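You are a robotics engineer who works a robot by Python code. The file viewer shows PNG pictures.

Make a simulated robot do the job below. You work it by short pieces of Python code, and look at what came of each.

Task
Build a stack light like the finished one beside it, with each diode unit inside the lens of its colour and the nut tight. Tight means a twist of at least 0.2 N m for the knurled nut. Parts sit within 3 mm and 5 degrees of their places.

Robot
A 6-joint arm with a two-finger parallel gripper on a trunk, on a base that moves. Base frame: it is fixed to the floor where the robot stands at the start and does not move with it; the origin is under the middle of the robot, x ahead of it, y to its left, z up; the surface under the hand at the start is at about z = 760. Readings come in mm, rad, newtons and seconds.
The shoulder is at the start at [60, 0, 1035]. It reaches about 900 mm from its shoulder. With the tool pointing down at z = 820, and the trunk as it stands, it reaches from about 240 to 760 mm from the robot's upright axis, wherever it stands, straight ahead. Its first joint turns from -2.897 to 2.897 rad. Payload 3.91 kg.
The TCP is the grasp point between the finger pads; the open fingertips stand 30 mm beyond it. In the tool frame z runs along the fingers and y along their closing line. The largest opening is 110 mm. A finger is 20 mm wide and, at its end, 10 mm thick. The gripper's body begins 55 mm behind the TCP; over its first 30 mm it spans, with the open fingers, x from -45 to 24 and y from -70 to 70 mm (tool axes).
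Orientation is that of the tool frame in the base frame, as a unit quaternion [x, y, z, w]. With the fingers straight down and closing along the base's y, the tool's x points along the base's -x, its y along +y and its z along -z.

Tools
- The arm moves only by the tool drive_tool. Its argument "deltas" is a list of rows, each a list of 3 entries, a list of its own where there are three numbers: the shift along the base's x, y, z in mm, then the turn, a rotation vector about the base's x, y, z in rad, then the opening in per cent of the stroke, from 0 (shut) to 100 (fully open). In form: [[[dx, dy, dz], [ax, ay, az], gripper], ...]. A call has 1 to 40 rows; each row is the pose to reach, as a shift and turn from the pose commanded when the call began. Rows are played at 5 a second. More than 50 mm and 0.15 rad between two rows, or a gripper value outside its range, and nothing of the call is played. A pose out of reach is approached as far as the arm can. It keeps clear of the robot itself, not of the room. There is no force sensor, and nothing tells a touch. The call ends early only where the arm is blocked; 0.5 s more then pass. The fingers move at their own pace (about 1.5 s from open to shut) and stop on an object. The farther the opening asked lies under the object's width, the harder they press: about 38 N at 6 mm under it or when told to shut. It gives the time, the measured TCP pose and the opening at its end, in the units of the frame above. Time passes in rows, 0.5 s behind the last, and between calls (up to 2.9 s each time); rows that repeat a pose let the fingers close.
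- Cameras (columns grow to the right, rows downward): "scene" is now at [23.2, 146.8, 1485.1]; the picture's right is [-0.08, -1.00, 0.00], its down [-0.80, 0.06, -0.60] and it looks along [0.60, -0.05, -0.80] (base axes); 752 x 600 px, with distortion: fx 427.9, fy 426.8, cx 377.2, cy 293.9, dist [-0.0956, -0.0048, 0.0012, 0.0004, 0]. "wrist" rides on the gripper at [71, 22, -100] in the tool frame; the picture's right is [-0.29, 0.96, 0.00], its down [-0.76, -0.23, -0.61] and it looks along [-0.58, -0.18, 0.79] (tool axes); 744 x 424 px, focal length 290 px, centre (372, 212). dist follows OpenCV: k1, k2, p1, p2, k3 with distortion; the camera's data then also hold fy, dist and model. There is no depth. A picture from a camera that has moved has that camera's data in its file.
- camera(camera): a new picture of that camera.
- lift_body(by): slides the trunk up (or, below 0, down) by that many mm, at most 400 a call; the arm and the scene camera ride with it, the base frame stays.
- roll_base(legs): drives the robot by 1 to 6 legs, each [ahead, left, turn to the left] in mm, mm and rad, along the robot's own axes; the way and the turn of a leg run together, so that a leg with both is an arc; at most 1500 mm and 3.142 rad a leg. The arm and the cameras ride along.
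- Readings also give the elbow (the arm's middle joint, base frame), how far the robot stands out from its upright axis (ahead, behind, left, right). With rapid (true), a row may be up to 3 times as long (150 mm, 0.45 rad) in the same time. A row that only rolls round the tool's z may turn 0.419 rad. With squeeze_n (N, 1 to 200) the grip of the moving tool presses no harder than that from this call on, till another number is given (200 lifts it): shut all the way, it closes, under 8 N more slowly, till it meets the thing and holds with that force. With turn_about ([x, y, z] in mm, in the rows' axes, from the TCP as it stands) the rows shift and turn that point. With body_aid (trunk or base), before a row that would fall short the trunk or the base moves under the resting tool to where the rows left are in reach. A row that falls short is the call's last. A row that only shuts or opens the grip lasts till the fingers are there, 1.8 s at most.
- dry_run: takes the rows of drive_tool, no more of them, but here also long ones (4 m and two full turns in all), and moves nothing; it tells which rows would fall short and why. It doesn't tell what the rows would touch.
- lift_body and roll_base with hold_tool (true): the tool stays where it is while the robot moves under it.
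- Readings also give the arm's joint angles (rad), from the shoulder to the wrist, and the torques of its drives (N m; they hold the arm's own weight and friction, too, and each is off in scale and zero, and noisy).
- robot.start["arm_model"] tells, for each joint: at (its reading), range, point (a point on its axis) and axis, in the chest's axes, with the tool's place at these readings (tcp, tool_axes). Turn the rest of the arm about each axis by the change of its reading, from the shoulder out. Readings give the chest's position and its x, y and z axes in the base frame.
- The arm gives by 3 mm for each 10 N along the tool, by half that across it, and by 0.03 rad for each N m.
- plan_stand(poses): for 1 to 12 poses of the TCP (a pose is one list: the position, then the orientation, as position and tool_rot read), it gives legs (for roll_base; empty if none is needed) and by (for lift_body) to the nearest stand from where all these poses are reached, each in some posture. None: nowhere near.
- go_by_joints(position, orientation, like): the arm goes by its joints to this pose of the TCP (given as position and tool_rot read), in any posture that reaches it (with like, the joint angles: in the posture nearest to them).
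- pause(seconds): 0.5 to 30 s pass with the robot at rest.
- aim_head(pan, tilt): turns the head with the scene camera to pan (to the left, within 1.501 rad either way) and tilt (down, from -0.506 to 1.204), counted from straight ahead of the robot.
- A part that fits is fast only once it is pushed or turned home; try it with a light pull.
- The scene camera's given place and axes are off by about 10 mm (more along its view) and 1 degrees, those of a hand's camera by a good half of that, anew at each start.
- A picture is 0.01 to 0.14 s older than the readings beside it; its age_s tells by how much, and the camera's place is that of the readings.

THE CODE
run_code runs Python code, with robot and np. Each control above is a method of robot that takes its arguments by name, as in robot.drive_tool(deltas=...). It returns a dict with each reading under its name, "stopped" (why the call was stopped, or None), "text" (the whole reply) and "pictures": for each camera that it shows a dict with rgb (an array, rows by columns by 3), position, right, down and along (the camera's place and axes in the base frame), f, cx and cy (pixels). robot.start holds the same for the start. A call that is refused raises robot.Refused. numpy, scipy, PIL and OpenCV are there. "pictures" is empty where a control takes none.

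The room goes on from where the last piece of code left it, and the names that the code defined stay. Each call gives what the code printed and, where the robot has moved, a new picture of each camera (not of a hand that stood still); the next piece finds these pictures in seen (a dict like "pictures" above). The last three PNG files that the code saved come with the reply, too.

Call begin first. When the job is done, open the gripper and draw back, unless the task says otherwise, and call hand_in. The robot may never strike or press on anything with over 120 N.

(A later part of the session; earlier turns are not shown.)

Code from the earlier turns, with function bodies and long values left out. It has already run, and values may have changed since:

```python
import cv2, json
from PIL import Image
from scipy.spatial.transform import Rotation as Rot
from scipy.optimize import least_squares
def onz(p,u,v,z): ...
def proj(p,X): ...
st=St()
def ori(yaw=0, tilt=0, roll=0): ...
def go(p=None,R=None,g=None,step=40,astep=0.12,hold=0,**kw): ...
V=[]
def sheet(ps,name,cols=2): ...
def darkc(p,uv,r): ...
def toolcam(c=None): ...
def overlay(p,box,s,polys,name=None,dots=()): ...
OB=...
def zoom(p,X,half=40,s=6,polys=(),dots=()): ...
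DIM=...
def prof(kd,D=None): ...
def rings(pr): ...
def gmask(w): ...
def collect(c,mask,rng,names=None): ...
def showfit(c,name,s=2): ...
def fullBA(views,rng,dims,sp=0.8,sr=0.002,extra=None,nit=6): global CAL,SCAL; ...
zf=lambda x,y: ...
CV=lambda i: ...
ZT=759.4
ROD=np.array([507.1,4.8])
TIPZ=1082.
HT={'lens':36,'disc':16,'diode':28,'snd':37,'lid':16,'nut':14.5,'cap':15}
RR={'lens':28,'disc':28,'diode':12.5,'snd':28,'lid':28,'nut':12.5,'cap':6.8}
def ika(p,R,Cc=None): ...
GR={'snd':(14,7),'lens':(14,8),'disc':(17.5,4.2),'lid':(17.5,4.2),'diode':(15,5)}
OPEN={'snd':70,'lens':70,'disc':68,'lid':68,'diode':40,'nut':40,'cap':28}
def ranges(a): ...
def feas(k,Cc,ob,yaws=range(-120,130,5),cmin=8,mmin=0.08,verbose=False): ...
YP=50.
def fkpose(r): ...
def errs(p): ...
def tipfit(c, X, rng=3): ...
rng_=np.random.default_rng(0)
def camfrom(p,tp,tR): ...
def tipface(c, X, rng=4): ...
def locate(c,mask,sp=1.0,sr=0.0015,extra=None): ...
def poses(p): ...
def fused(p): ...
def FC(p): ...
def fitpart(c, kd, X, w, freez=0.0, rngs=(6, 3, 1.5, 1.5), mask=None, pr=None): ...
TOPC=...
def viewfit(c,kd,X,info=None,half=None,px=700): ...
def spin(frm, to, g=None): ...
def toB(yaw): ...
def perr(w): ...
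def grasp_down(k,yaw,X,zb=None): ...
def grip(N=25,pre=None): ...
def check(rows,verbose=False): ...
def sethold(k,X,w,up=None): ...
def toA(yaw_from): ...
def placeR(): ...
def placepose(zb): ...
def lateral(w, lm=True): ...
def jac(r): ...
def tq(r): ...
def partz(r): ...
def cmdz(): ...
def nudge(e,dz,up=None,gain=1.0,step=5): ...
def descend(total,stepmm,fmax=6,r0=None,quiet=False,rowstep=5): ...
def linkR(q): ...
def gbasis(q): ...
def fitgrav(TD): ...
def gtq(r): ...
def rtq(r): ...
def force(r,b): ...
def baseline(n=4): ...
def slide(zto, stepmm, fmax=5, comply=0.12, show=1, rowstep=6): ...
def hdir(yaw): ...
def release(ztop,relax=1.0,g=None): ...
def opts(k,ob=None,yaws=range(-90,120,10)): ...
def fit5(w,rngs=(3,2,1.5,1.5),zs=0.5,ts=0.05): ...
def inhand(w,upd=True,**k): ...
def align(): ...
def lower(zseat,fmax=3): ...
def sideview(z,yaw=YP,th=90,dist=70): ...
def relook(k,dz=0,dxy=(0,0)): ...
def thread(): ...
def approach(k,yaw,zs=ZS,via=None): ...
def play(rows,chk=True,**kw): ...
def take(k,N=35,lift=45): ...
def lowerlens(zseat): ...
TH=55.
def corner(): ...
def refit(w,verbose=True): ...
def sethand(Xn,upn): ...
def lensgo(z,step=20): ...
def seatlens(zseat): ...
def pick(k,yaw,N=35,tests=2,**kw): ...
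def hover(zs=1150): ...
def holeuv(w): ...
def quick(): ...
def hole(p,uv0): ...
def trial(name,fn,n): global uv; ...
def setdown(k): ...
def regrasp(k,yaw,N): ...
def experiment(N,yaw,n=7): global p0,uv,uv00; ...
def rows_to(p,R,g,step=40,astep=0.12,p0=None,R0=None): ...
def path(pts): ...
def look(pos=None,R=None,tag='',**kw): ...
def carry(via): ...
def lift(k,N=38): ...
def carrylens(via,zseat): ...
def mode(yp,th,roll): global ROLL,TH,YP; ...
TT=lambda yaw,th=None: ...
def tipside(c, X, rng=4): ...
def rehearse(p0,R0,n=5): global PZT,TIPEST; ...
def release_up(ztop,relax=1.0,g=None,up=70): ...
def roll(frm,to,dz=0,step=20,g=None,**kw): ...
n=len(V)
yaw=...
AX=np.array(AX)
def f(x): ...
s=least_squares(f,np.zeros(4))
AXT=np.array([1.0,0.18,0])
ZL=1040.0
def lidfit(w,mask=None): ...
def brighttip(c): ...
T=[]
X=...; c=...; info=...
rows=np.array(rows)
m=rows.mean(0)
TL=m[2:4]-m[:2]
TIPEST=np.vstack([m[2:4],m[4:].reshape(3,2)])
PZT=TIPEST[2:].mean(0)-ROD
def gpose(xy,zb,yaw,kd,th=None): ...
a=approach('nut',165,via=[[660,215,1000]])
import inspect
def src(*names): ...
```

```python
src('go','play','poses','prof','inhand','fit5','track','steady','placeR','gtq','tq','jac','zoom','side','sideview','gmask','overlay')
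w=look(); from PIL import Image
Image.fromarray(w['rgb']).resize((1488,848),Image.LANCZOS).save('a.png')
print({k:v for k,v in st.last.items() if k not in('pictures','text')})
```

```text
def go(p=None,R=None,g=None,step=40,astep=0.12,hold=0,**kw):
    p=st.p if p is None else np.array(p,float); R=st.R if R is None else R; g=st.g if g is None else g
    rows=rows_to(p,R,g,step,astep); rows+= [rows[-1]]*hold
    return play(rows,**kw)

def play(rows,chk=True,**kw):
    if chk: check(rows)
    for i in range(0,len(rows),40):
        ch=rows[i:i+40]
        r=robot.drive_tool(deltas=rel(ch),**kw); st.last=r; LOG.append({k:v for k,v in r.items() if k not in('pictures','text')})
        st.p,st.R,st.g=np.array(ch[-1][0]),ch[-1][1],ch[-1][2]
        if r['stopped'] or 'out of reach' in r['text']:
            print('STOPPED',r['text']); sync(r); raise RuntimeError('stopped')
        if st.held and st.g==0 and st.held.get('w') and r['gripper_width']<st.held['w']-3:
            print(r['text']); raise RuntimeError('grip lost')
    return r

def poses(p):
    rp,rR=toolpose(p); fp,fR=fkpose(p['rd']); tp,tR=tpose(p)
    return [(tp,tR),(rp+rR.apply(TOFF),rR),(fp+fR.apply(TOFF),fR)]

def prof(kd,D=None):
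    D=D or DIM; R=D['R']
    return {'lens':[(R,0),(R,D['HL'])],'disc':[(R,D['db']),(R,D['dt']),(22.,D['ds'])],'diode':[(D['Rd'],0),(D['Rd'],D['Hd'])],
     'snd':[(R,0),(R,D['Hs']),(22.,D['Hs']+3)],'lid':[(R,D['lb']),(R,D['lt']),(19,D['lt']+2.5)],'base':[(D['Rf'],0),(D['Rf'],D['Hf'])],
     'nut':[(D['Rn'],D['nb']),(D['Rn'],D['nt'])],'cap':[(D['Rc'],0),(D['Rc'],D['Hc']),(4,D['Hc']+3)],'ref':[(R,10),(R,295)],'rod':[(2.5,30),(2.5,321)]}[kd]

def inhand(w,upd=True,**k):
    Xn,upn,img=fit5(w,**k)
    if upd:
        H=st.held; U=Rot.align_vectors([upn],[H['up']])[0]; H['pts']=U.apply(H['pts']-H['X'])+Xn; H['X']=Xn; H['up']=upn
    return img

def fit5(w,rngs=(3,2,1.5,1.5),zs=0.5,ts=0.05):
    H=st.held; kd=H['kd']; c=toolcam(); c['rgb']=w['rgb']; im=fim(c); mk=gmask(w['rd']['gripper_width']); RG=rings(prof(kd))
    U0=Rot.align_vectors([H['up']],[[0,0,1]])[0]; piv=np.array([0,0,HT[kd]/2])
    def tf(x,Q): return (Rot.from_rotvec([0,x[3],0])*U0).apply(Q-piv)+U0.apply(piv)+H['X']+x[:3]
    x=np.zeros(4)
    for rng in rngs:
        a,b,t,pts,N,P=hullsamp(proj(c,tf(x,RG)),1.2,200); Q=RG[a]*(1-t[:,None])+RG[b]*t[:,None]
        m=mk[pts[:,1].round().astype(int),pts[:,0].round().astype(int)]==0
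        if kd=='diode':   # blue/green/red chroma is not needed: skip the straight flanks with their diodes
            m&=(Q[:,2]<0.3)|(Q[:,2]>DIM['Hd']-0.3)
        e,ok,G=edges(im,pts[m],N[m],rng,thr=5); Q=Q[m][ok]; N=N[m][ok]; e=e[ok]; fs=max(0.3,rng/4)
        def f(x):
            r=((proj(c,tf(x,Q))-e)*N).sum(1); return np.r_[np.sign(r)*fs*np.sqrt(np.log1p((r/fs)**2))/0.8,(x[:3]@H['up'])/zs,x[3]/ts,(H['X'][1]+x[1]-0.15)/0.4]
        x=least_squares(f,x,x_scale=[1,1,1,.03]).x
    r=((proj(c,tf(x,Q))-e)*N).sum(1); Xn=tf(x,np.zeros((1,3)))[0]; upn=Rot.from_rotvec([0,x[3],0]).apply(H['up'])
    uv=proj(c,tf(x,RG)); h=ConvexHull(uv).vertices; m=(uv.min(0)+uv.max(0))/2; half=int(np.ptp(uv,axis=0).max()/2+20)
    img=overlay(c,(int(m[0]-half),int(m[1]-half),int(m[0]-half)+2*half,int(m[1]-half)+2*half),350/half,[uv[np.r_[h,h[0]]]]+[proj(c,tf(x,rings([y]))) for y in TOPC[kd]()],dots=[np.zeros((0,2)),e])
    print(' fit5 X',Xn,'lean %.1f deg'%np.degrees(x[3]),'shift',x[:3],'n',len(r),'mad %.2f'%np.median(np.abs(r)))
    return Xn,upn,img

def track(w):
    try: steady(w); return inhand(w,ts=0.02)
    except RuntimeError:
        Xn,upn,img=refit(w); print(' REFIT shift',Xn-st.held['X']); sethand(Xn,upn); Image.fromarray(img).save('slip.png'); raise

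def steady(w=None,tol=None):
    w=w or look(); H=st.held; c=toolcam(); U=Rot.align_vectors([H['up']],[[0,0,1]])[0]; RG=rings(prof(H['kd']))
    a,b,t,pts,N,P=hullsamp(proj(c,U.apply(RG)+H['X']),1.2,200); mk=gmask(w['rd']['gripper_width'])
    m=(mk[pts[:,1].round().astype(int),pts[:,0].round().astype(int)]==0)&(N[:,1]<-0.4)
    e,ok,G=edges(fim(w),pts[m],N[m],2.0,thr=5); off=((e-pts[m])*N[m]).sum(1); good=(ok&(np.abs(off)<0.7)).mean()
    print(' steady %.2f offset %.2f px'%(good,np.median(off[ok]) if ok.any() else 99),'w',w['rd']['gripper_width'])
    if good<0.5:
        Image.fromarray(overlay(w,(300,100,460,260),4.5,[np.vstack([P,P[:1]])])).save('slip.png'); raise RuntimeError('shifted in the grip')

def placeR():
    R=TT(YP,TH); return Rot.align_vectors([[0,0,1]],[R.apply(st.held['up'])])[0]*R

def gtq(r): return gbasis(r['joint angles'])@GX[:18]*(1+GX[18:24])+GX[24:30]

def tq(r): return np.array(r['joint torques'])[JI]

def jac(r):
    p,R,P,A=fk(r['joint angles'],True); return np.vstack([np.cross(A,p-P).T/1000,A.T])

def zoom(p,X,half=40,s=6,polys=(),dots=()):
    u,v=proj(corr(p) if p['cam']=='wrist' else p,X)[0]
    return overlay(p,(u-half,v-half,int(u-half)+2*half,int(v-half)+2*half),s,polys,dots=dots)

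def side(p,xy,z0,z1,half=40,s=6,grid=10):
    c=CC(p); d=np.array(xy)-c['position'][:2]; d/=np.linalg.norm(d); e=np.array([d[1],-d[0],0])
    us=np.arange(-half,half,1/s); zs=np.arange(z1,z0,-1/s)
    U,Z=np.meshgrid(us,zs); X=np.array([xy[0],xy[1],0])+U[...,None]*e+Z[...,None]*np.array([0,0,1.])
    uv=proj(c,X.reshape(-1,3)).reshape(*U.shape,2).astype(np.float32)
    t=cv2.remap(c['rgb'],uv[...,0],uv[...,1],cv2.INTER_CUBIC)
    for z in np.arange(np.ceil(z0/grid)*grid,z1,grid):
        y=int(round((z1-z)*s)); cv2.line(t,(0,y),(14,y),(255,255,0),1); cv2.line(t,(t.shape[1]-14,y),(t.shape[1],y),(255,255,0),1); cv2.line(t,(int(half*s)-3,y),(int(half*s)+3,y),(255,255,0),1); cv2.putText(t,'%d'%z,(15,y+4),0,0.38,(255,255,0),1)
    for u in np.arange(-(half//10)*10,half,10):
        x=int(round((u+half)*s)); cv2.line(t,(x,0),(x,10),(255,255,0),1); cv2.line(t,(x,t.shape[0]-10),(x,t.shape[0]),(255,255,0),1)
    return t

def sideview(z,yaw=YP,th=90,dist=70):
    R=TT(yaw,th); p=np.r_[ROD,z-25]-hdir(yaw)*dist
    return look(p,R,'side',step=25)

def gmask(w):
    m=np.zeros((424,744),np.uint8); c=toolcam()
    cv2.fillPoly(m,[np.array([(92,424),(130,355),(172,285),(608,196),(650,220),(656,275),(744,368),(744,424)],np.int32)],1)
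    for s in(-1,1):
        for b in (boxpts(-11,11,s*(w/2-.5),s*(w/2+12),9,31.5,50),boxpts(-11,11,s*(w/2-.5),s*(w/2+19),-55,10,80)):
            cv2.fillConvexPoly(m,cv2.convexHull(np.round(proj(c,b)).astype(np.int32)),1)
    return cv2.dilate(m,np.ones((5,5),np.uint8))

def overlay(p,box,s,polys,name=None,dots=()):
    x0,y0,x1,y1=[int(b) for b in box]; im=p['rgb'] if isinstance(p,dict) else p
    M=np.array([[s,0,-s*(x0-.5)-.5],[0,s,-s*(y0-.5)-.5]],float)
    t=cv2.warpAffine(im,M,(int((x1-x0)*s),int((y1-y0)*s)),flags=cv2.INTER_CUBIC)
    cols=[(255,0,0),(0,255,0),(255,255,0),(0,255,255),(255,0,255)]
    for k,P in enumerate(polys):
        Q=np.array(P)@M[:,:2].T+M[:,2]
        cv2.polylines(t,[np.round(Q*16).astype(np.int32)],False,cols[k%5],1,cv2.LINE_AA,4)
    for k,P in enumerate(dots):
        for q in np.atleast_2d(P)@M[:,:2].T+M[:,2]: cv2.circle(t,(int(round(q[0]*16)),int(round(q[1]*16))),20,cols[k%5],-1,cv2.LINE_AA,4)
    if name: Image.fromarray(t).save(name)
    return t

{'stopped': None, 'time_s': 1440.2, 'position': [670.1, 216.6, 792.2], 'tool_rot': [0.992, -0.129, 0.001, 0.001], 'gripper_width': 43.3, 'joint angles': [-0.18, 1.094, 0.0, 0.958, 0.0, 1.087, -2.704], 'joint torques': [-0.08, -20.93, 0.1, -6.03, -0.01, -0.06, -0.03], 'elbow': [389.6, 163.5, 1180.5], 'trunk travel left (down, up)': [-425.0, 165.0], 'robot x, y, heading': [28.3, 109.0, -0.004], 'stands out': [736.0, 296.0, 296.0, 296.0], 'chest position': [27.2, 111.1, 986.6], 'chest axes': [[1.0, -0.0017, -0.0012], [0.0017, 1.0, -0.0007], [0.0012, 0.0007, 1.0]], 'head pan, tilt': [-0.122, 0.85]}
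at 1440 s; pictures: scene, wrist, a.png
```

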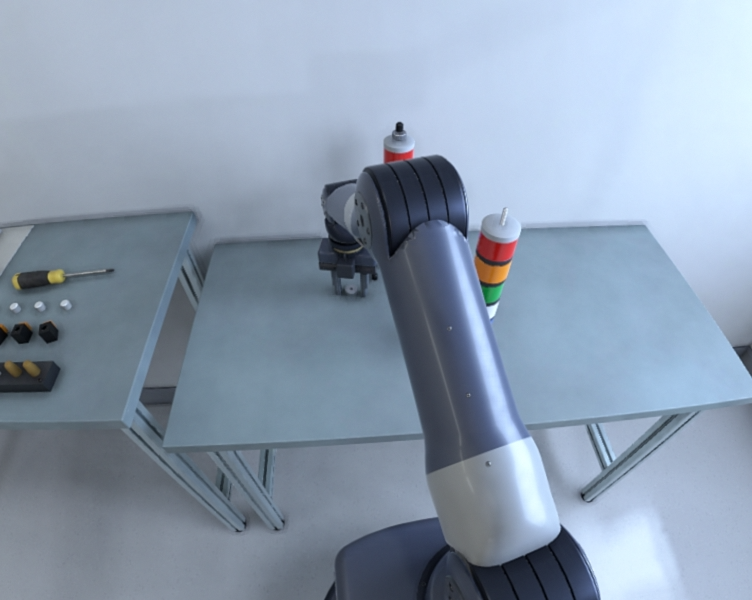

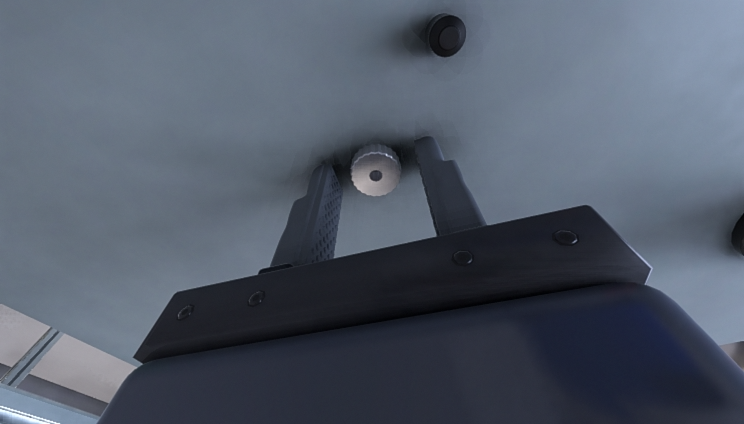

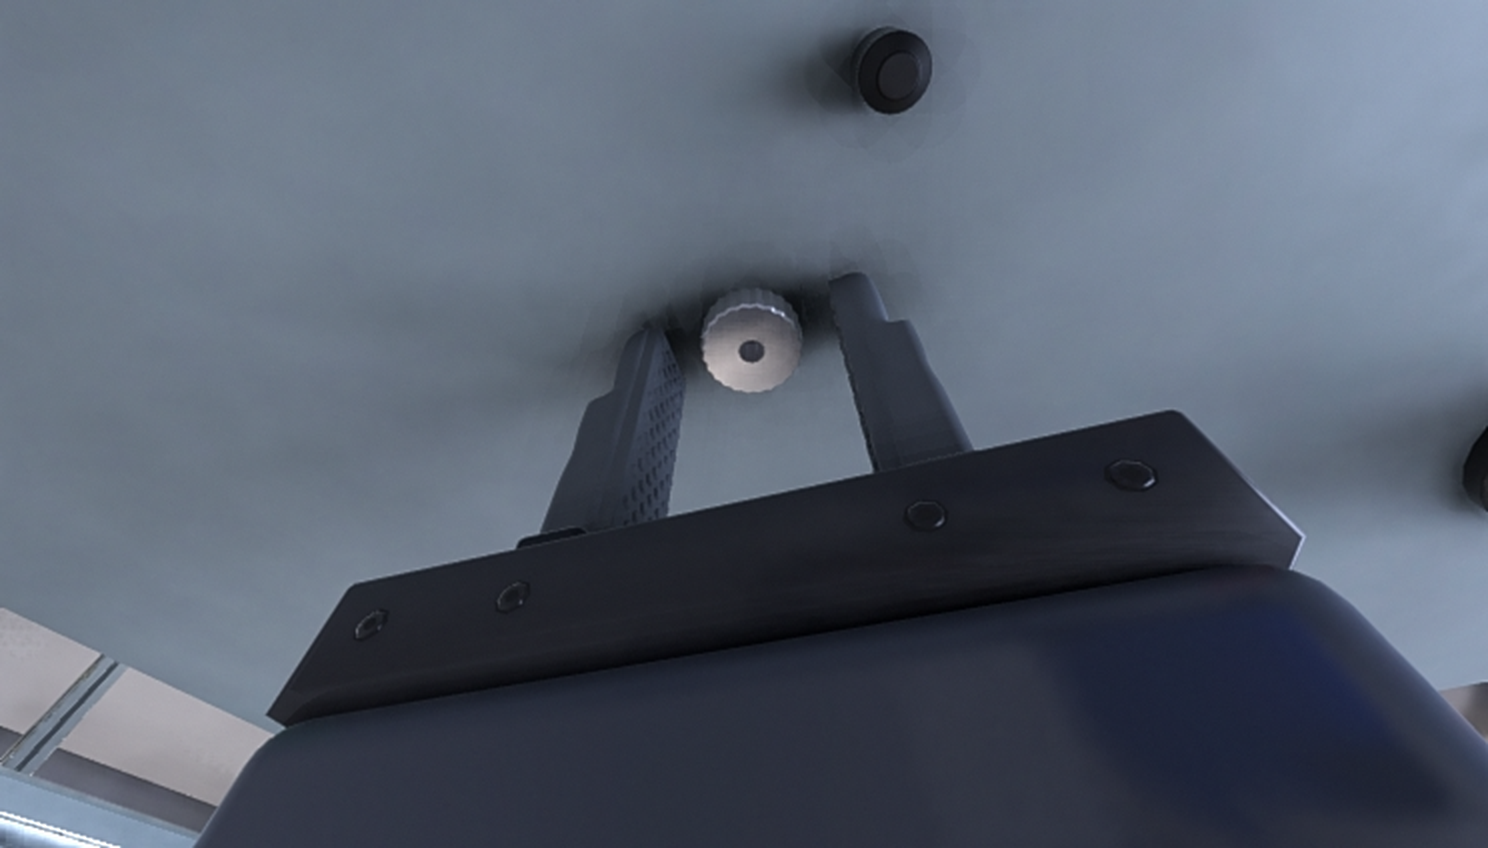

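```python
print(DIM,HT,RR)
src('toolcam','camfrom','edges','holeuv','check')
w=V[-1]
tp,tR=fused(w); print('fused',tp,[p for p,_ in poses(w)])
for fz in (0.0,1.0,3.0):
    X,info=fitpart(FC(w),'nut',np.r_[st.X[:2],ZT],st.last['gripper_width'],fz,rngs=(3,2,1.5)); print(fz,X,info['n'],info['mad'],'in tool',tR.inv().apply(X-tp))
X,info=fitpart(FC(w),'nut',np.r_[st.X[:2],ZT],st.last['gripper_width'],0,rngs=(3,2,1.5))
c=FC(w); u,v=proj(c,X+[0,0,10])[0]
img=overlay(c,(u-40,v-40,int(u-40)+80,int(v-40)+80),10,[proj(c,rings([y])+X) for y in [(DIM['Rn'],DIM['nt']),(DIM['Rn'],DIM['nb']),(3,DIM['nt'])]],dots=[np.zeros((0,2)),info['e']],name='a.png')
```

```text
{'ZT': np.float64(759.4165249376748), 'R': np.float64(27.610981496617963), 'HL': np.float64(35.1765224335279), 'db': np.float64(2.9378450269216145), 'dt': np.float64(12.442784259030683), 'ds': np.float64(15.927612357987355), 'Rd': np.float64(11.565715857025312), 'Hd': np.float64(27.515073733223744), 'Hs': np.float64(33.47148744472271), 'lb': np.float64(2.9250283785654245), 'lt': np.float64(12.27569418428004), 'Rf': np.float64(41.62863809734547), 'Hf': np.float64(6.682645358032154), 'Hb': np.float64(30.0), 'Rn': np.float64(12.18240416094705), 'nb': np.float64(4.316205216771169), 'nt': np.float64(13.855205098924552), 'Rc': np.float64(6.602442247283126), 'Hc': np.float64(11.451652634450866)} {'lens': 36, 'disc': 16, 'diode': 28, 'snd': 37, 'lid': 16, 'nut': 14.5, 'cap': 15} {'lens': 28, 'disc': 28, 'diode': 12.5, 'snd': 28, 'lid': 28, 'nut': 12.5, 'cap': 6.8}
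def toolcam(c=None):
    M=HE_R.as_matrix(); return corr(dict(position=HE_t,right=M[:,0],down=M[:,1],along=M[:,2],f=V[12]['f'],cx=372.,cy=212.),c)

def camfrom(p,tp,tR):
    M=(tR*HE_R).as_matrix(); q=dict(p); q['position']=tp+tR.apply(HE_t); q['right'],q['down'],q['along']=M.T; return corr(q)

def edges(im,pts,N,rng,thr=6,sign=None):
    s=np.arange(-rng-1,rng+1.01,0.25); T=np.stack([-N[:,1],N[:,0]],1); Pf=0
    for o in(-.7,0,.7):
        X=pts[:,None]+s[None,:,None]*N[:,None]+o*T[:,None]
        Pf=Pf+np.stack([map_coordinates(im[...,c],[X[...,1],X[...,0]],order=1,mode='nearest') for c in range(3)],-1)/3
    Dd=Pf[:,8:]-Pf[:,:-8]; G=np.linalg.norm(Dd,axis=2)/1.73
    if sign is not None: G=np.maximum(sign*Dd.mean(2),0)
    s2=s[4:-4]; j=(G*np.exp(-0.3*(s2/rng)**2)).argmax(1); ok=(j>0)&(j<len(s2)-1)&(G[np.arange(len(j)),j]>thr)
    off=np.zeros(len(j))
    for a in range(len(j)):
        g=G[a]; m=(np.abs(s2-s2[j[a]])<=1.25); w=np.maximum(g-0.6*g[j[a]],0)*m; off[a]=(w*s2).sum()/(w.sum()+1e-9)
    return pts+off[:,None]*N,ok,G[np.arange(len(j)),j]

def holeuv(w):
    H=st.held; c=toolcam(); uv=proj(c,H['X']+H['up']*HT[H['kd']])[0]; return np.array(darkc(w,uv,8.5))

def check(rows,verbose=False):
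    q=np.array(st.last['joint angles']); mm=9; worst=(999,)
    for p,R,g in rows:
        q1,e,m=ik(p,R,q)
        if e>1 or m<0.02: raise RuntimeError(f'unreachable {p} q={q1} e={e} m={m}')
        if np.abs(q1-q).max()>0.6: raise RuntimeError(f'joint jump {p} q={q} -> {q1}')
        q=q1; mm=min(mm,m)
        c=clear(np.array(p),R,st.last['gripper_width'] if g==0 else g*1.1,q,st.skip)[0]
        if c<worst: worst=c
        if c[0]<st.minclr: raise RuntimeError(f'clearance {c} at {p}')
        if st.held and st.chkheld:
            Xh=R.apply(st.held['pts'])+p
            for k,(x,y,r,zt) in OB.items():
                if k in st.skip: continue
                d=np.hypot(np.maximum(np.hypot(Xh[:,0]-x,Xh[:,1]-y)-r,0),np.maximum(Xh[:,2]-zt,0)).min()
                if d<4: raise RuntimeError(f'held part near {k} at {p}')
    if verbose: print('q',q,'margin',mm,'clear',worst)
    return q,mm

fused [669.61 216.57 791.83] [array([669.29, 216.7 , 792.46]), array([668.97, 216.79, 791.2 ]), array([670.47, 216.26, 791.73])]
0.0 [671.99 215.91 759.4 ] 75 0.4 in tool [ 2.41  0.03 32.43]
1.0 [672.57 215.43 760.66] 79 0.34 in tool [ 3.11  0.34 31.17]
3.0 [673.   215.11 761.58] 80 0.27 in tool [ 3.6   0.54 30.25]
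at 1440 s; pictures: a.png
```

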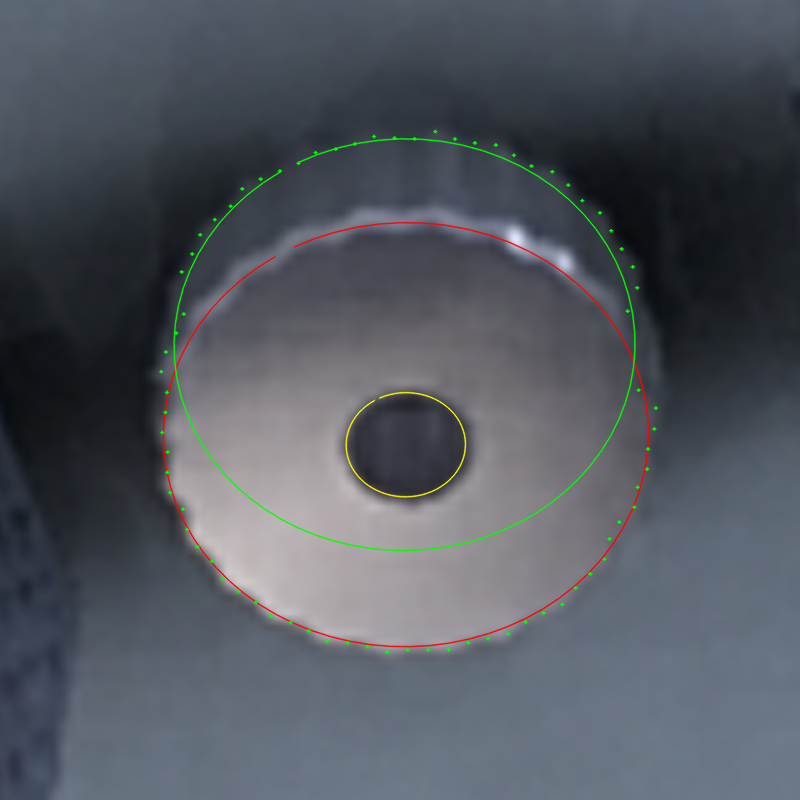

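```python
DIM['Rn']=12.45
def nutfit(w,X0):
    tp,tR=fused(w); X,info=fitpart(FC(w),'nut',X0,w['rd']['gripper_width'],0,rngs=(3,2,1.5)); Xt=tR.inv().apply(X-tp)
    print('nut',X,info['n'],info['mad'],'in tool',Xt); return X,Xt
X,Xt=nutfit(V[-1],np.r_[X[:2],ZT])
w=look(st.p+st.R.apply([Xt[0]-AXT[0],Xt[1]-AXT[1],0]))
X,Xt=nutfit(w,np.r_[X[:2],ZT]); st.X=X; st.lw=w['i']
```

```text
nut [671.93 215.68 759.4 ] 79 0.24 in tool [ 2.42  0.26 32.43]
nut [672.63 216.3  759.4 ] 80 0.25 in tool [ 1.29 -0.03 32.66]
at 1442 s; pictures: scene, wrist
```

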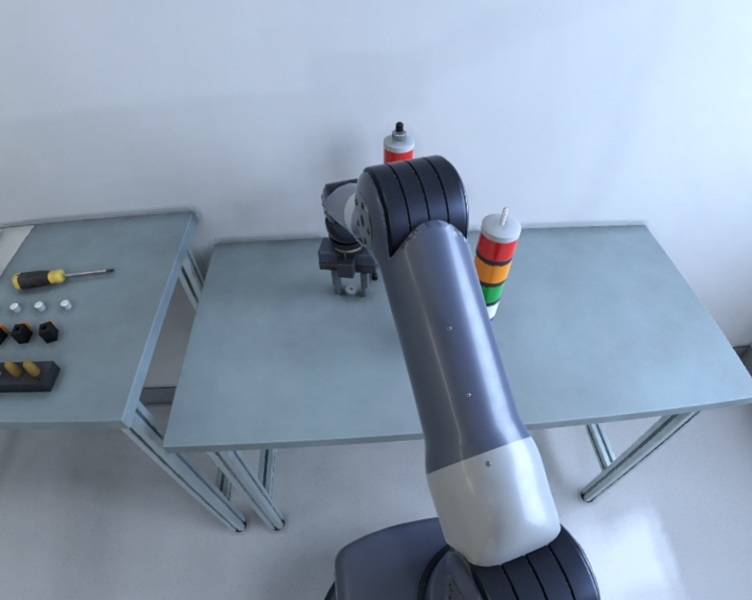

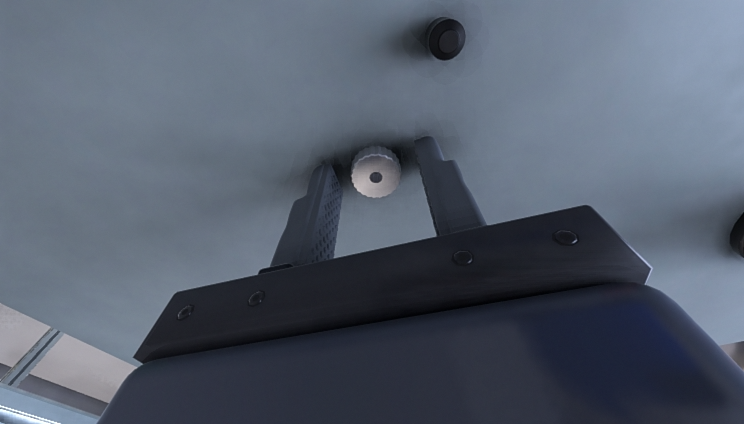

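```python
print(TOPC.keys())
img=take('nut',38,lift=20); Image.fromarray(img).save('a.png'); print(st.held['X'],st.held['up'],st.last['gripper_width'])
```

```text
dict_keys(['snd', 'disc', 'lens', 'diode', 'lid', 'nut', 'cap'])
 hold [ 1.29 -0.03 32.66]
 width 24.4
 fit5 X [ 1.49  0.06 32.63] lean -0.0 deg shift [ 0.21  0.08 -0.03] n 33 mad 0.20
[ 1.49  0.06 32.63] [ 0.  0. -1.] 24.4
at 1445 s; pictures: scene, wrist, a.png
```

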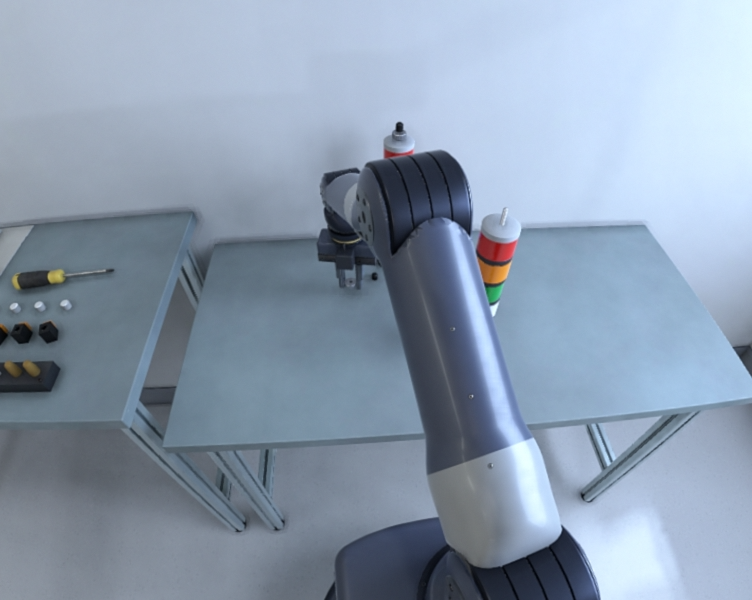

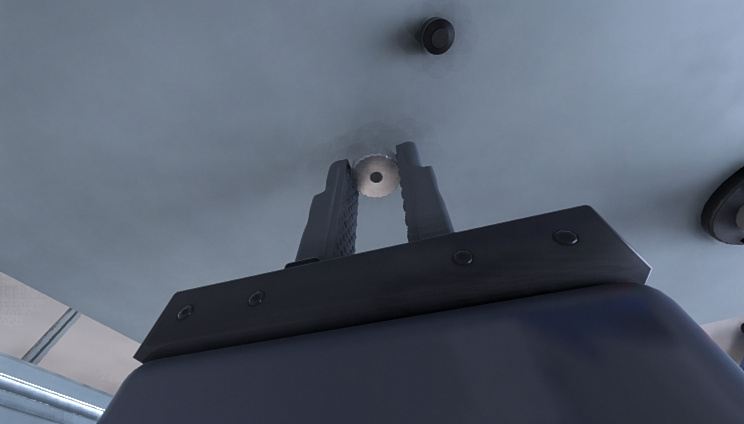

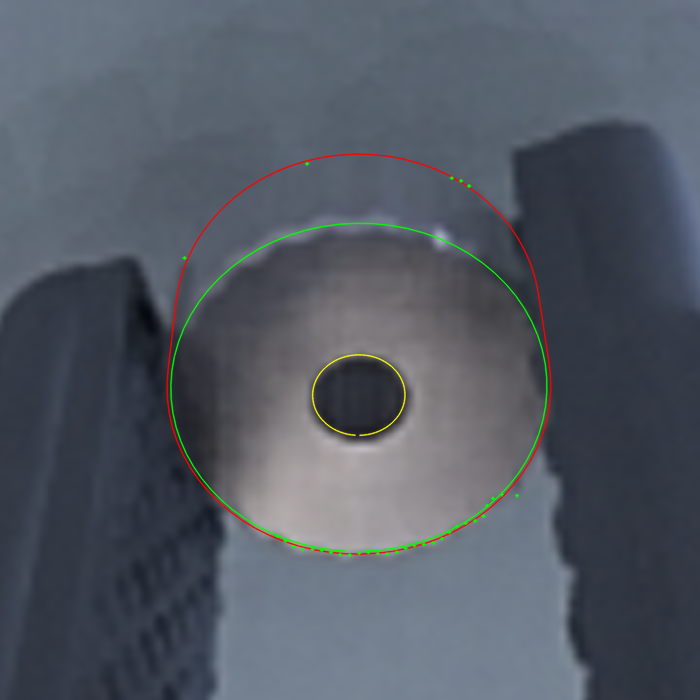

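```python
def bore(w): return np.array(darkc(w,(376,177),8.0))
B0=bore(V[-1]); print('bore',B0)
st.skip=(); st.chkheld=True
R145=ori(145)
pt=np.r_[ROD+[.2,-.7],TIPZ+35]-R145.apply(st.held['X'])
path([(np.r_[660,210,900],st.R),(np.r_[600,140,1155],ori(155)),(pt,R145)])
st.skip=('rod',); st.chkheld=False
w=look(pt-[0,0,20],step=10); print('bore',bore(w)-B0,st.last['gripper_width'],st.last['joint angles'])
def nmask(w):
    mk=gmask(w['rd']['gripper_width']); c=toolcam()
    cv2.fillConvexPoly(mk,cv2.convexHull(np.round(proj(c,st.held['pts'])).astype(np.int32)),1); return cv2.dilate(mk,np.ones((3,3),np.uint8))
def nutoff(w,show=None):
    X,c,info=lidfit(w,nmask(w)); tp,tR=fused(w); Xn=tp+tR.apply(st.held['X']); e=Xn[:2]-X[:2]
    print(' lid',X,info['n'],info['mad'],'nut',Xn,'e',e,'e in tool',tR.inv().apply(np.r_[e,0])[:2],'tilt',tR.apply([0,0,-1])[:2]*1000)
    if show:
        u,v=proj(c,X)[0]; overlay(c,(u-70,v-55,int(u-70)+140,int(v-55)+140),6,[proj(c,rings([y])+X) for y in prof('lid')]+[proj(c,rings([(3,0)])+np.r_[X[:2],TIPZ]),proj(c,rings([(3,0)])+Xn)],dots=[np.zeros((0,2)),info['e']],name=show)
    return e,Xn[2]
e,z=nutoff(w,'a.png')
```

```text
bore [375.75 176.78]
Traceback (most recent call last):
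  File "code94", line 6, in <module>
    path([(np.r_[660,210,900],st.R),(np.r_[600,140,1155],ori(155)),(pt,R145)])
    ~~~~^^^^^^^^^^^^^^^^^^^^^^^^^^^^^^^^^^^^^^^^^^^^^^^^^^^^^^^^^^^^^^^^^^^^^^
  File "code78", line 16, in path
    return play(rows)
  File "code57", line 6, in play
    if chk: check(rows)
            ~~~~~^^^^^^
  File "code34", line 14, in check
    if c[0]<st.minclr: raise RuntimeError(f'clearance {c} at {p}')
                       ^^^^^^^^^^^^^^^^^^^^^^^^^^^^^^^^^^^^^^^^^^^
RuntimeError: clearance (7.6, 'ref', 'arm4') at [648.75 196.88 947.81]
at 1445 s; pictures: none, as the robot has not moved
```

```python
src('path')
path([(np.r_[630,220,850],st.R),(np.r_[590,170,1155],ori(155)),(pt,R145)])
st.skip=('rod',); st.chkheld=False
w=look(pt-[0,0,20],step=10); print('bore',bore(w)-B0,st.last['gripper_width'],st.last['joint angles'])
def nmask(w):
    mk=gmask(w['rd']['gripper_width']); c=toolcam()
    cv2.fillConvexPoly(mk,cv2.convexHull(np.round(proj(c,st.held['pts'])).astype(np.int32)),1); return cv2.dilate(mk,np.ones((3,3),np.uint8))
def nutoff(w,show=None):
    X,c,info=lidfit(w,nmask(w)); tp,tR=fused(w); Xn=tp+tR.apply(st.held['X']); e=Xn[:2]-X[:2]
    print(' lid',X,info['n'],info['mad'],'nut',Xn,'e',e,'e in tool',tR.inv().apply(np.r_[e,0])[:2],'tilt',tR.apply([0,0,-1])[:2]*1000)
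    if show:
        u,v=proj(c,X)[0]; overlay(c,(u-70,v-55,int(u-70)+140,int(v-55)+140),6,[proj(c,rings([y])+X) for y in prof('lid')]+[proj(c,rings([(3,0)])+np.r_[X[:2],TIPZ]),proj(c,rings([(3,0)])+Xn)],dots=[np.zeros((0,2)),info['e']],name=show)
    return e,Xn[2]
e,z=nutoff(w,'a.png')
```

```text
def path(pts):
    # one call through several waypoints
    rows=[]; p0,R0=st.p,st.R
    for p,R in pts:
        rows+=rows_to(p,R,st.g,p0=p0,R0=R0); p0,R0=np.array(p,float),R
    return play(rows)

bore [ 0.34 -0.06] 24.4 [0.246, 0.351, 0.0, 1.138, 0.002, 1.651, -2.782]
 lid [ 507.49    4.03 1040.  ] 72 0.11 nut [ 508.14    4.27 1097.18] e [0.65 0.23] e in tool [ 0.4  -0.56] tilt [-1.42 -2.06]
at 1451 s; pictures: scene, wrist, a.png
```

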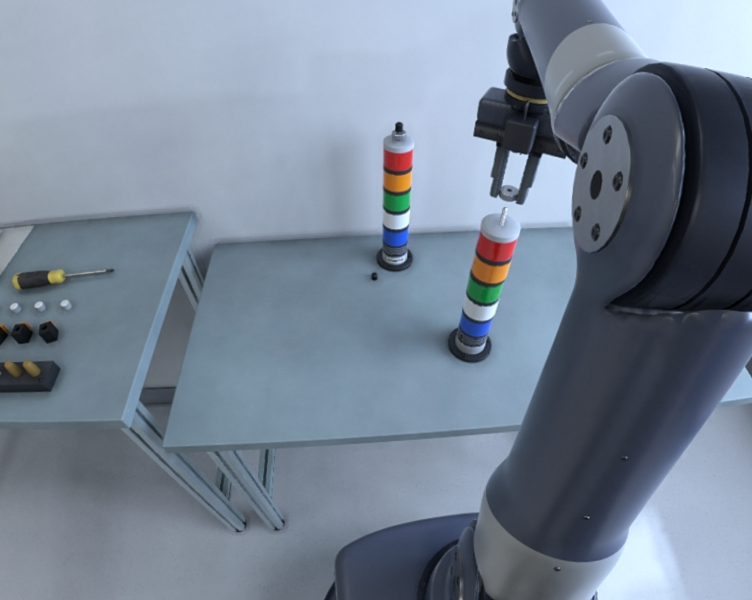

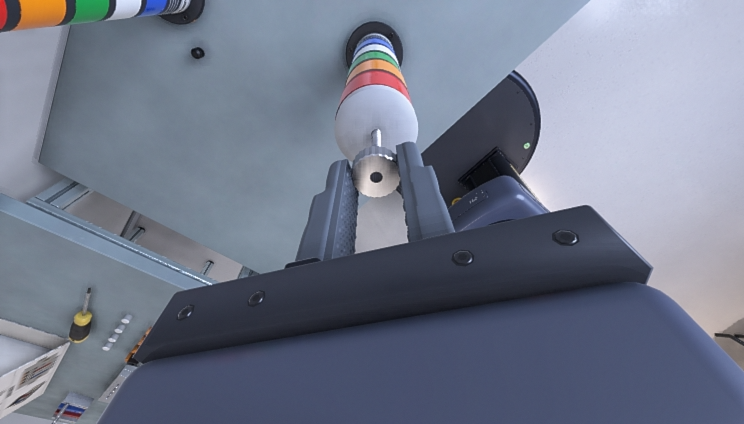

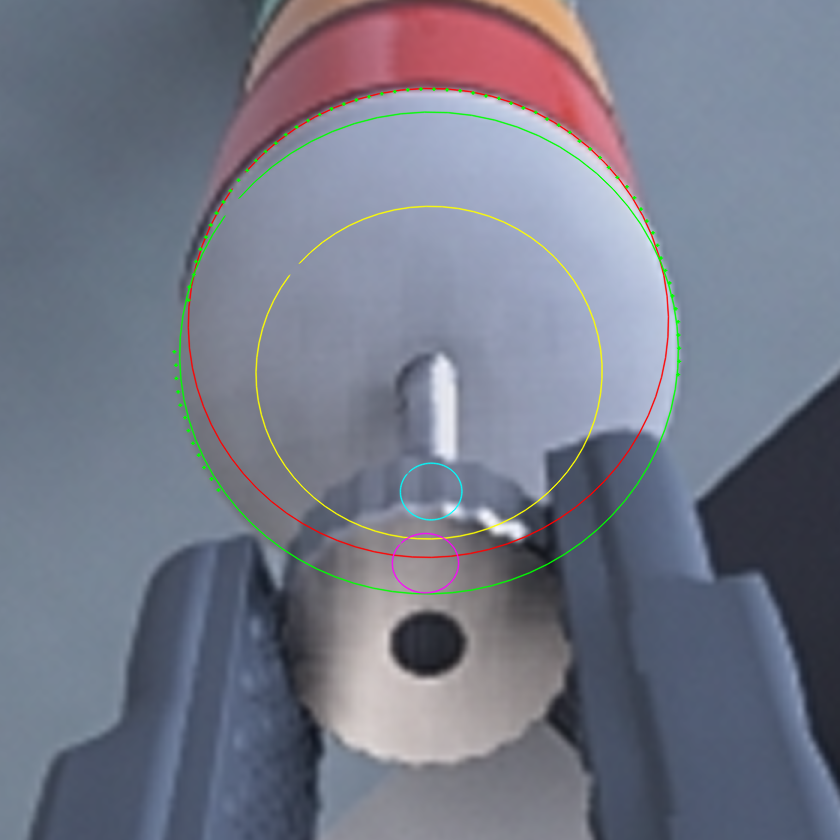

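```python
st.held['X']=st.held['X']+[-0.0,0.1,0]
w=look(st.p+np.r_[-e*0.9,TIPZ+6-z],step=5); e,z=nutoff(w); print('bore',bore(w)-B0)
b1=rtq(st.last)
w=look(st.p+np.r_[-e*0.7,TIPZ+3-z],step=5); e,z=nutoff(w,'a.png'); print('bore',bore(w)-B0)
baseline(3); print(st.b,b1,st.p)
```

```text
lid [ 506.84    3.79 1040.  ] 71 0.13 nut [ 506.1     4.11 1087.56] e [-0.73  0.31] e in tool [-0.78  0.16] tilt [-0.87 -2.11]
bore [ 0.29 -0.03]
 lid [ 507.21    4.2  1040.  ] 69 0.11 nut [ 506.99    3.77 1085.03] e [-0.22 -0.43] e in tool [0.07 0.48] tilt [-0.33 -1.76]
bore [ 0.34 -0.05]
[ 0.   -0.09 -0.07 -0.03 -0.01  0.01] [ 0.02 -0.15 -0.19 -0.03  0.02  0.01] [ 506.04    4.57 1117.89]
at 1455 s; pictures: scene, wrist, a.png
```

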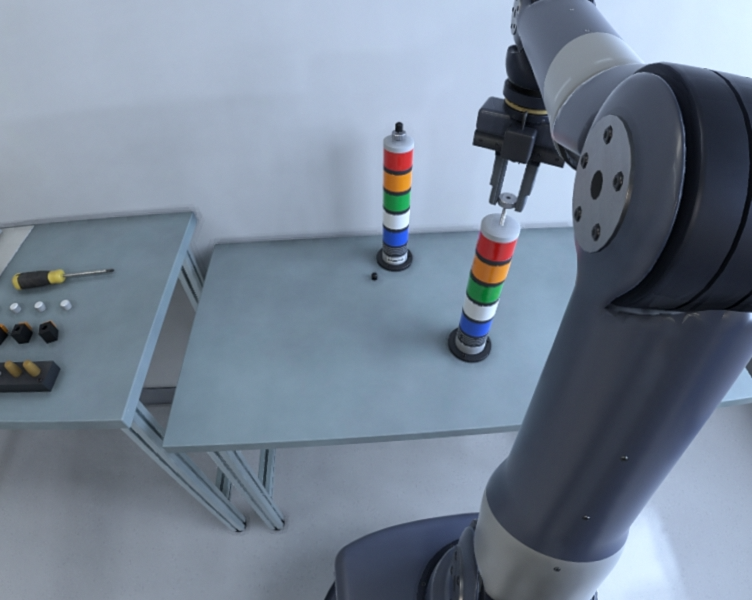

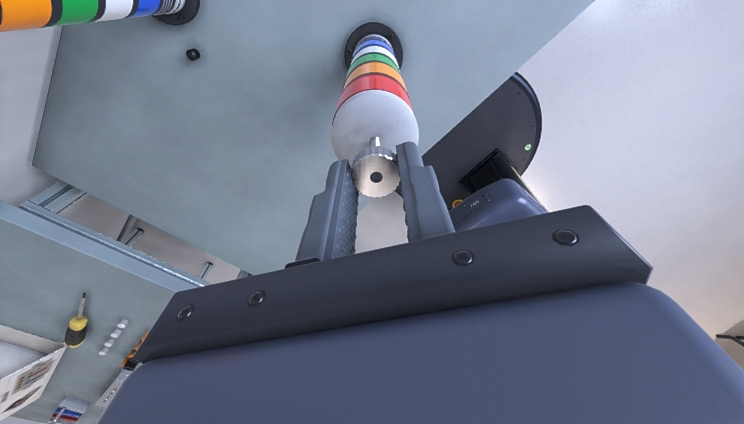

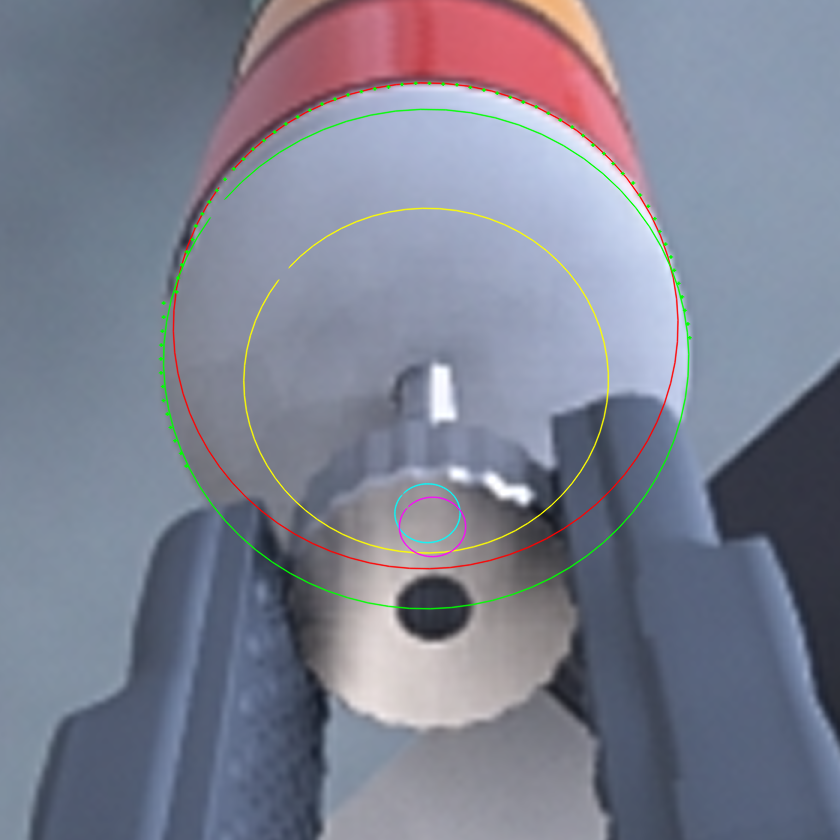

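```python
go(st.p+np.r_[-0.6*e,-1.0],step=5)
for i in range(9):
    r=go(st.p+[0,0,-0.8],step=5); F=force(r,st.b); print('cmd %.1f'%cmdz()[2],'part',partz(r),'F',F,'tz %.3f'%(rtq(r)-st.b)[5])
    if F[2]>3 or np.linalg.norm(F[:2])>4: break
w=look(); e,z=nutoff(w,'a.png'); print('bore',bore(w)-B0,force(st.last,st.b))
```

```text
cmd 1083.5 part [ 506.81    2.71 1082.91] F [-0.37  0.16 -0.14] tz -0.020
cmd 1082.7 part [ 506.63    4.08 1082.73] F [ 0.41 -0.37 -0.28] tz 0.020
cmd 1081.9 part [ 506.35    4.69 1082.2 ] F [-0.01 -0.27 -0.42] tz 0.040
cmd 1081.1 part [ 507.52    4.52 1081.99] F [-0.58 -0.12 -0.06] tz 0.040
cmd 1080.3 part [ 506.58    3.36 1081.27] F [ 0.16 -0.02 -0.53] tz -0.030
cmd 1079.5 part [ 506.76    3.35 1081.27] F [ 1.04 -0.68  1.02] tz 0.040
cmd 1078.7 part [ 506.89    3.49 1081.49] F [2.1  1.09 3.52] tz -0.040
 lid [ 507.65    3.86 1040.  ] 67 0.12 nut [ 507.      3.69 1081.66] e [-0.65 -0.17] e in tool [-0.44  0.51] tilt [-5.76 -3.37]
bore [ 0.36 -0.06] [1.95 0.83 3.11]
at 1459 s; pictures: scene, wrist, a.png
```

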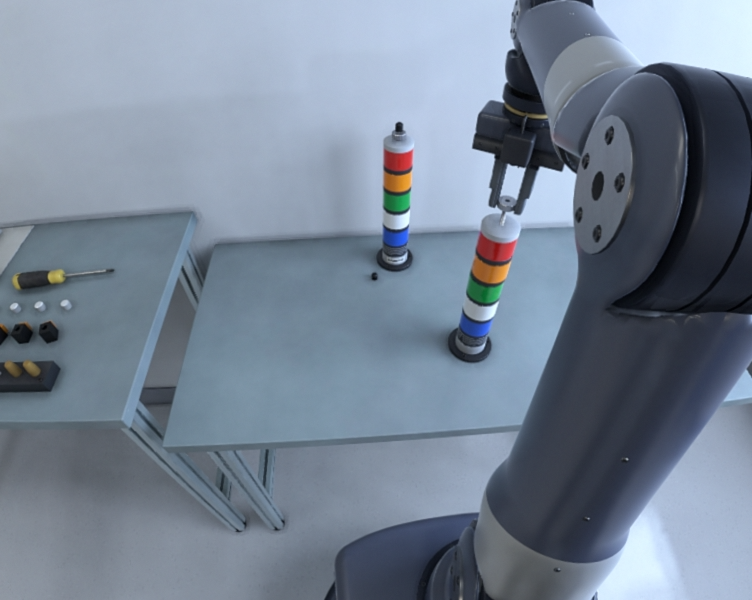

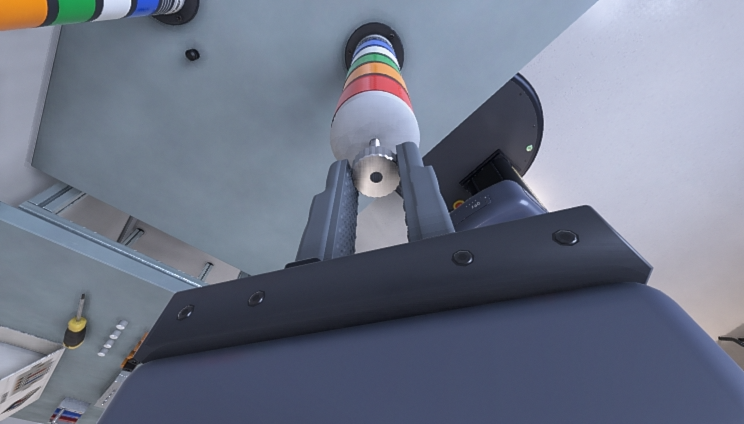

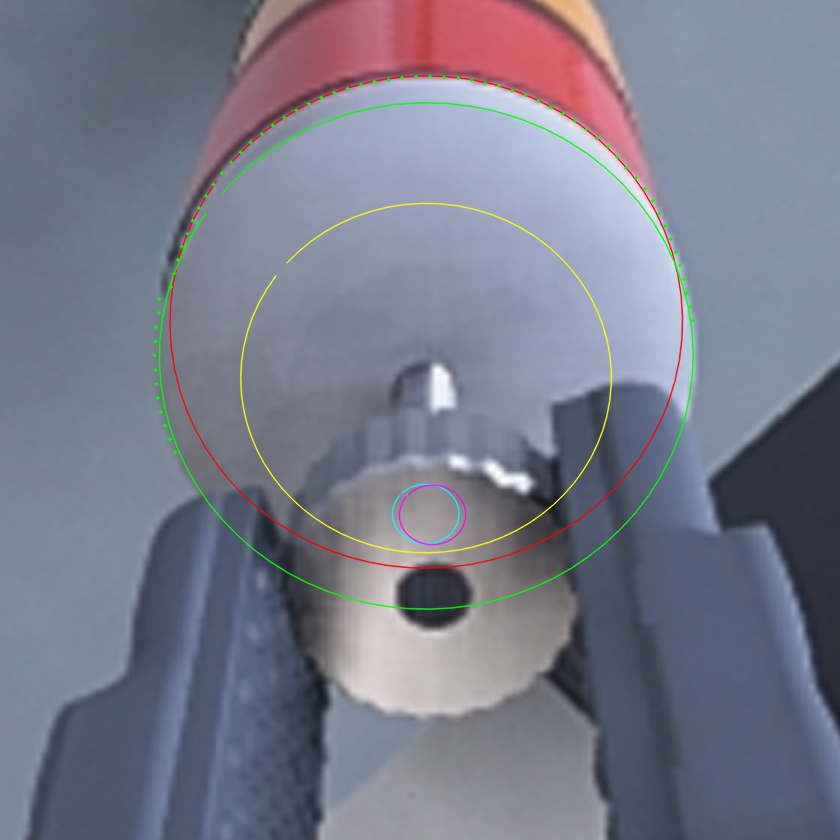

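```python
st.yaw=145.; st.ecc=(st.held['X']-AXT)*[1,1,0]
st.C=(st.p+st.R.apply(st.ecc))[:2]
def spose(yaw,z,C=None,ecc=None):
    R=ori(yaw); C=st.C if C is None else C; ecc=st.ecc if ecc is None else ecc
    return np.r_[C,z]-R.apply(ecc),R
def turn(to,dz=0,step=20,g=None,dC=(0,0),**kw):
    n=max(1,int(np.ceil(abs(to-st.yaw)/step))); z0=st.p[2]; C0=st.C.copy(); rows=[]
    for i in range(1,n+1):
        p,R=spose(st.yaw+(to-st.yaw)*i/n,z0+dz*i/n,C0+np.array(dC)*i/n); rows.append((p,R,st.g if g is None else g))
    st.yaw=to; st.C=C0+np.array(dC)
    return play(rows,**kw)
def show(r,tag=''):
    F=force(r,st.b); t=(rtq(r)-st.b)[5]; pz=partz(r) if st.held else np.array(r['position'])
    print('%s yaw %.0f cmdz %.1f'%(tag,st.yaw,st.p[2]),'C',st.C,'part',pz,'F',F,'tz %.3f'%t,'w',r['gripper_width'],'dq7 %.3f'%(r['joint angles'][6]+np.radians(st.yaw)+0.251)); return F
print(st.R.inv()*ori(145) and (st.R.inv()*ori(145)).magnitude())
r=turn(145,0,dC=(0.55,0.25)); show(r)
for y in (125,105,85):
    r=turn(y,-0.05,step=10); F=show(r)
    if np.linalg.norm(F[:2])>6: break
w=look(); e,z=nutoff(w,'a.png'); print('bore',bore(w)-B0,force(st.last,st.b))
```

```text
0.0
 yaw 145 cmdz 1111.3 C [507.14   4.82] part [ 507.36    3.9  1079.19] F [-0.15  0.03  0.47] tz 0.020 w 24.4 dq7 -0.000
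 yaw 125 cmdz 1111.2 C [507.14   4.82] part [ 507.58    3.72 1079.05] F [-0.15 -0.13  0.21] tz -0.040 w 24.4 dq7 -0.000
 yaw 105 cmdz 1111.2 C [507.14   4.82] part [ 508.23    3.69 1080.58] F [-0.52  0.51  0.23] tz -0.030 w 24.4 dq7 -0.003
 yaw 85 cmdz 1111.1 C [507.14   4.82] part [ 507.63    4.24 1079.73] F [ 0.36 -0.25 -0.56] tz -0.000 w 24.4 dq7 -0.002
 lid [ 507.59    4.21 1040.  ] 67 0.12 nut [ 507.48    4.82 1079.8 ] e [-0.11  0.62] e in tool [-0.61  0.16] tilt [ 2.09 -1.08]
bore [ 0.14 -0.13] [0.05 0.07 0.37]
at 1462 s; pictures: scene, wrist, a.png
```

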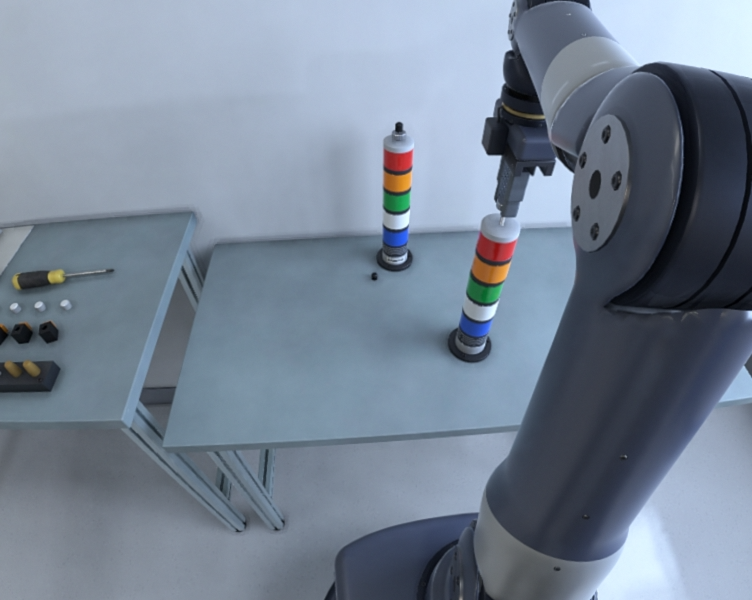

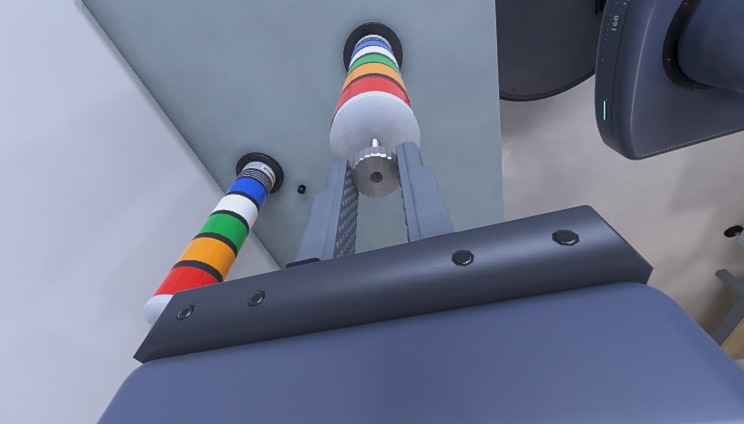

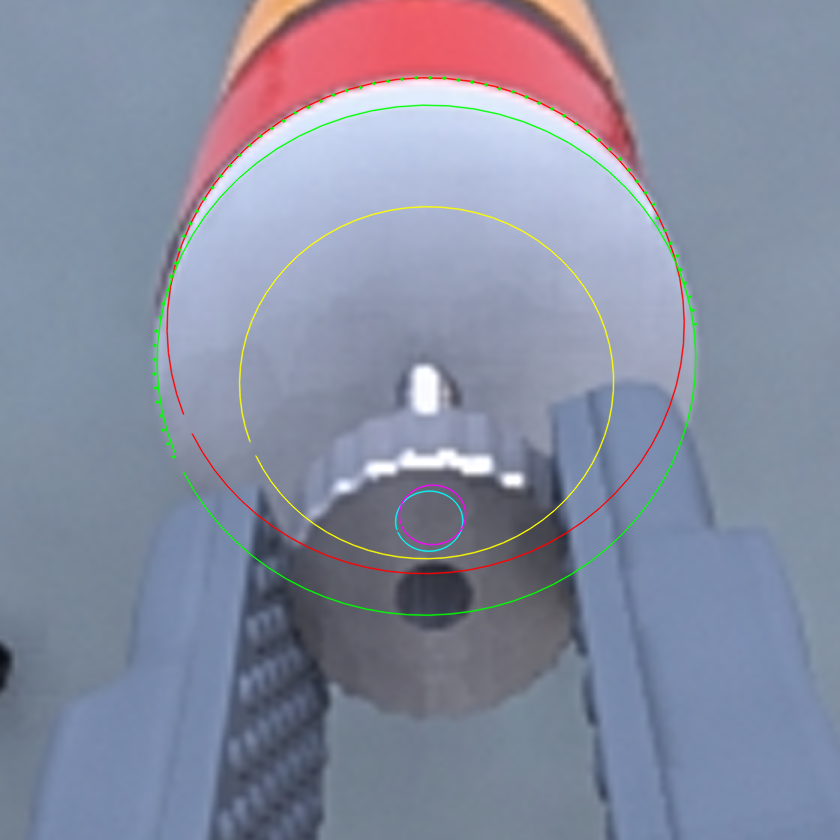

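```python
for i in range(10):
    r=turn(st.yaw,-0.7); F=show(r)
    if F[2]>3 or np.linalg.norm(F[:2])>4: break
w=look(); e,z=nutoff(w,'a.png'); print('bore',bore(w)-B0,force(st.last,st.b))
```

```text
yaw 85 cmdz 1110.4 C [507.14   4.82] part [ 507.91    4.49 1078.68] F [-0.18  0.18  0.09] tz -0.030 w 24.4 dq7 -0.005
 yaw 85 cmdz 1109.7 C [507.14   4.82] part [ 506.77    4.55 1077.62] F [ 0.85 -3.77  1.2 ] tz 0.050 w 24.4 dq7 -0.002
 yaw 85 cmdz 1109.0 C [507.14   4.82] part [ 507.6     4.59 1077.54] F [ 0.85 -3.76  1.65] tz 0.020 w 24.4 dq7 -0.002
 yaw 85 cmdz 1108.3 C [507.14   4.82] part [ 507.56    4.81 1076.49] F [-1.56 -3.36  1.52] tz 0.020 w 24.4 dq7 -0.000
 yaw 85 cmdz 1107.6 C [507.14   4.82] part [ 507.54    4.92 1076.36] F [-2.02 -5.46  2.62] tz 0.030 w 24.4 dq7 0.002
 lid [ 506.91    4.11 1040.  ] 67 0.11 nut [ 507.37    4.96 1075.88] e [0.46 0.85] e in tool [-0.88 -0.39] tilt [3.11 5.14]
bore [ 0.11 -0.08] [-1.9  -5.32  2.26]
at 1466 s; pictures: scene, wrist, a.png
```

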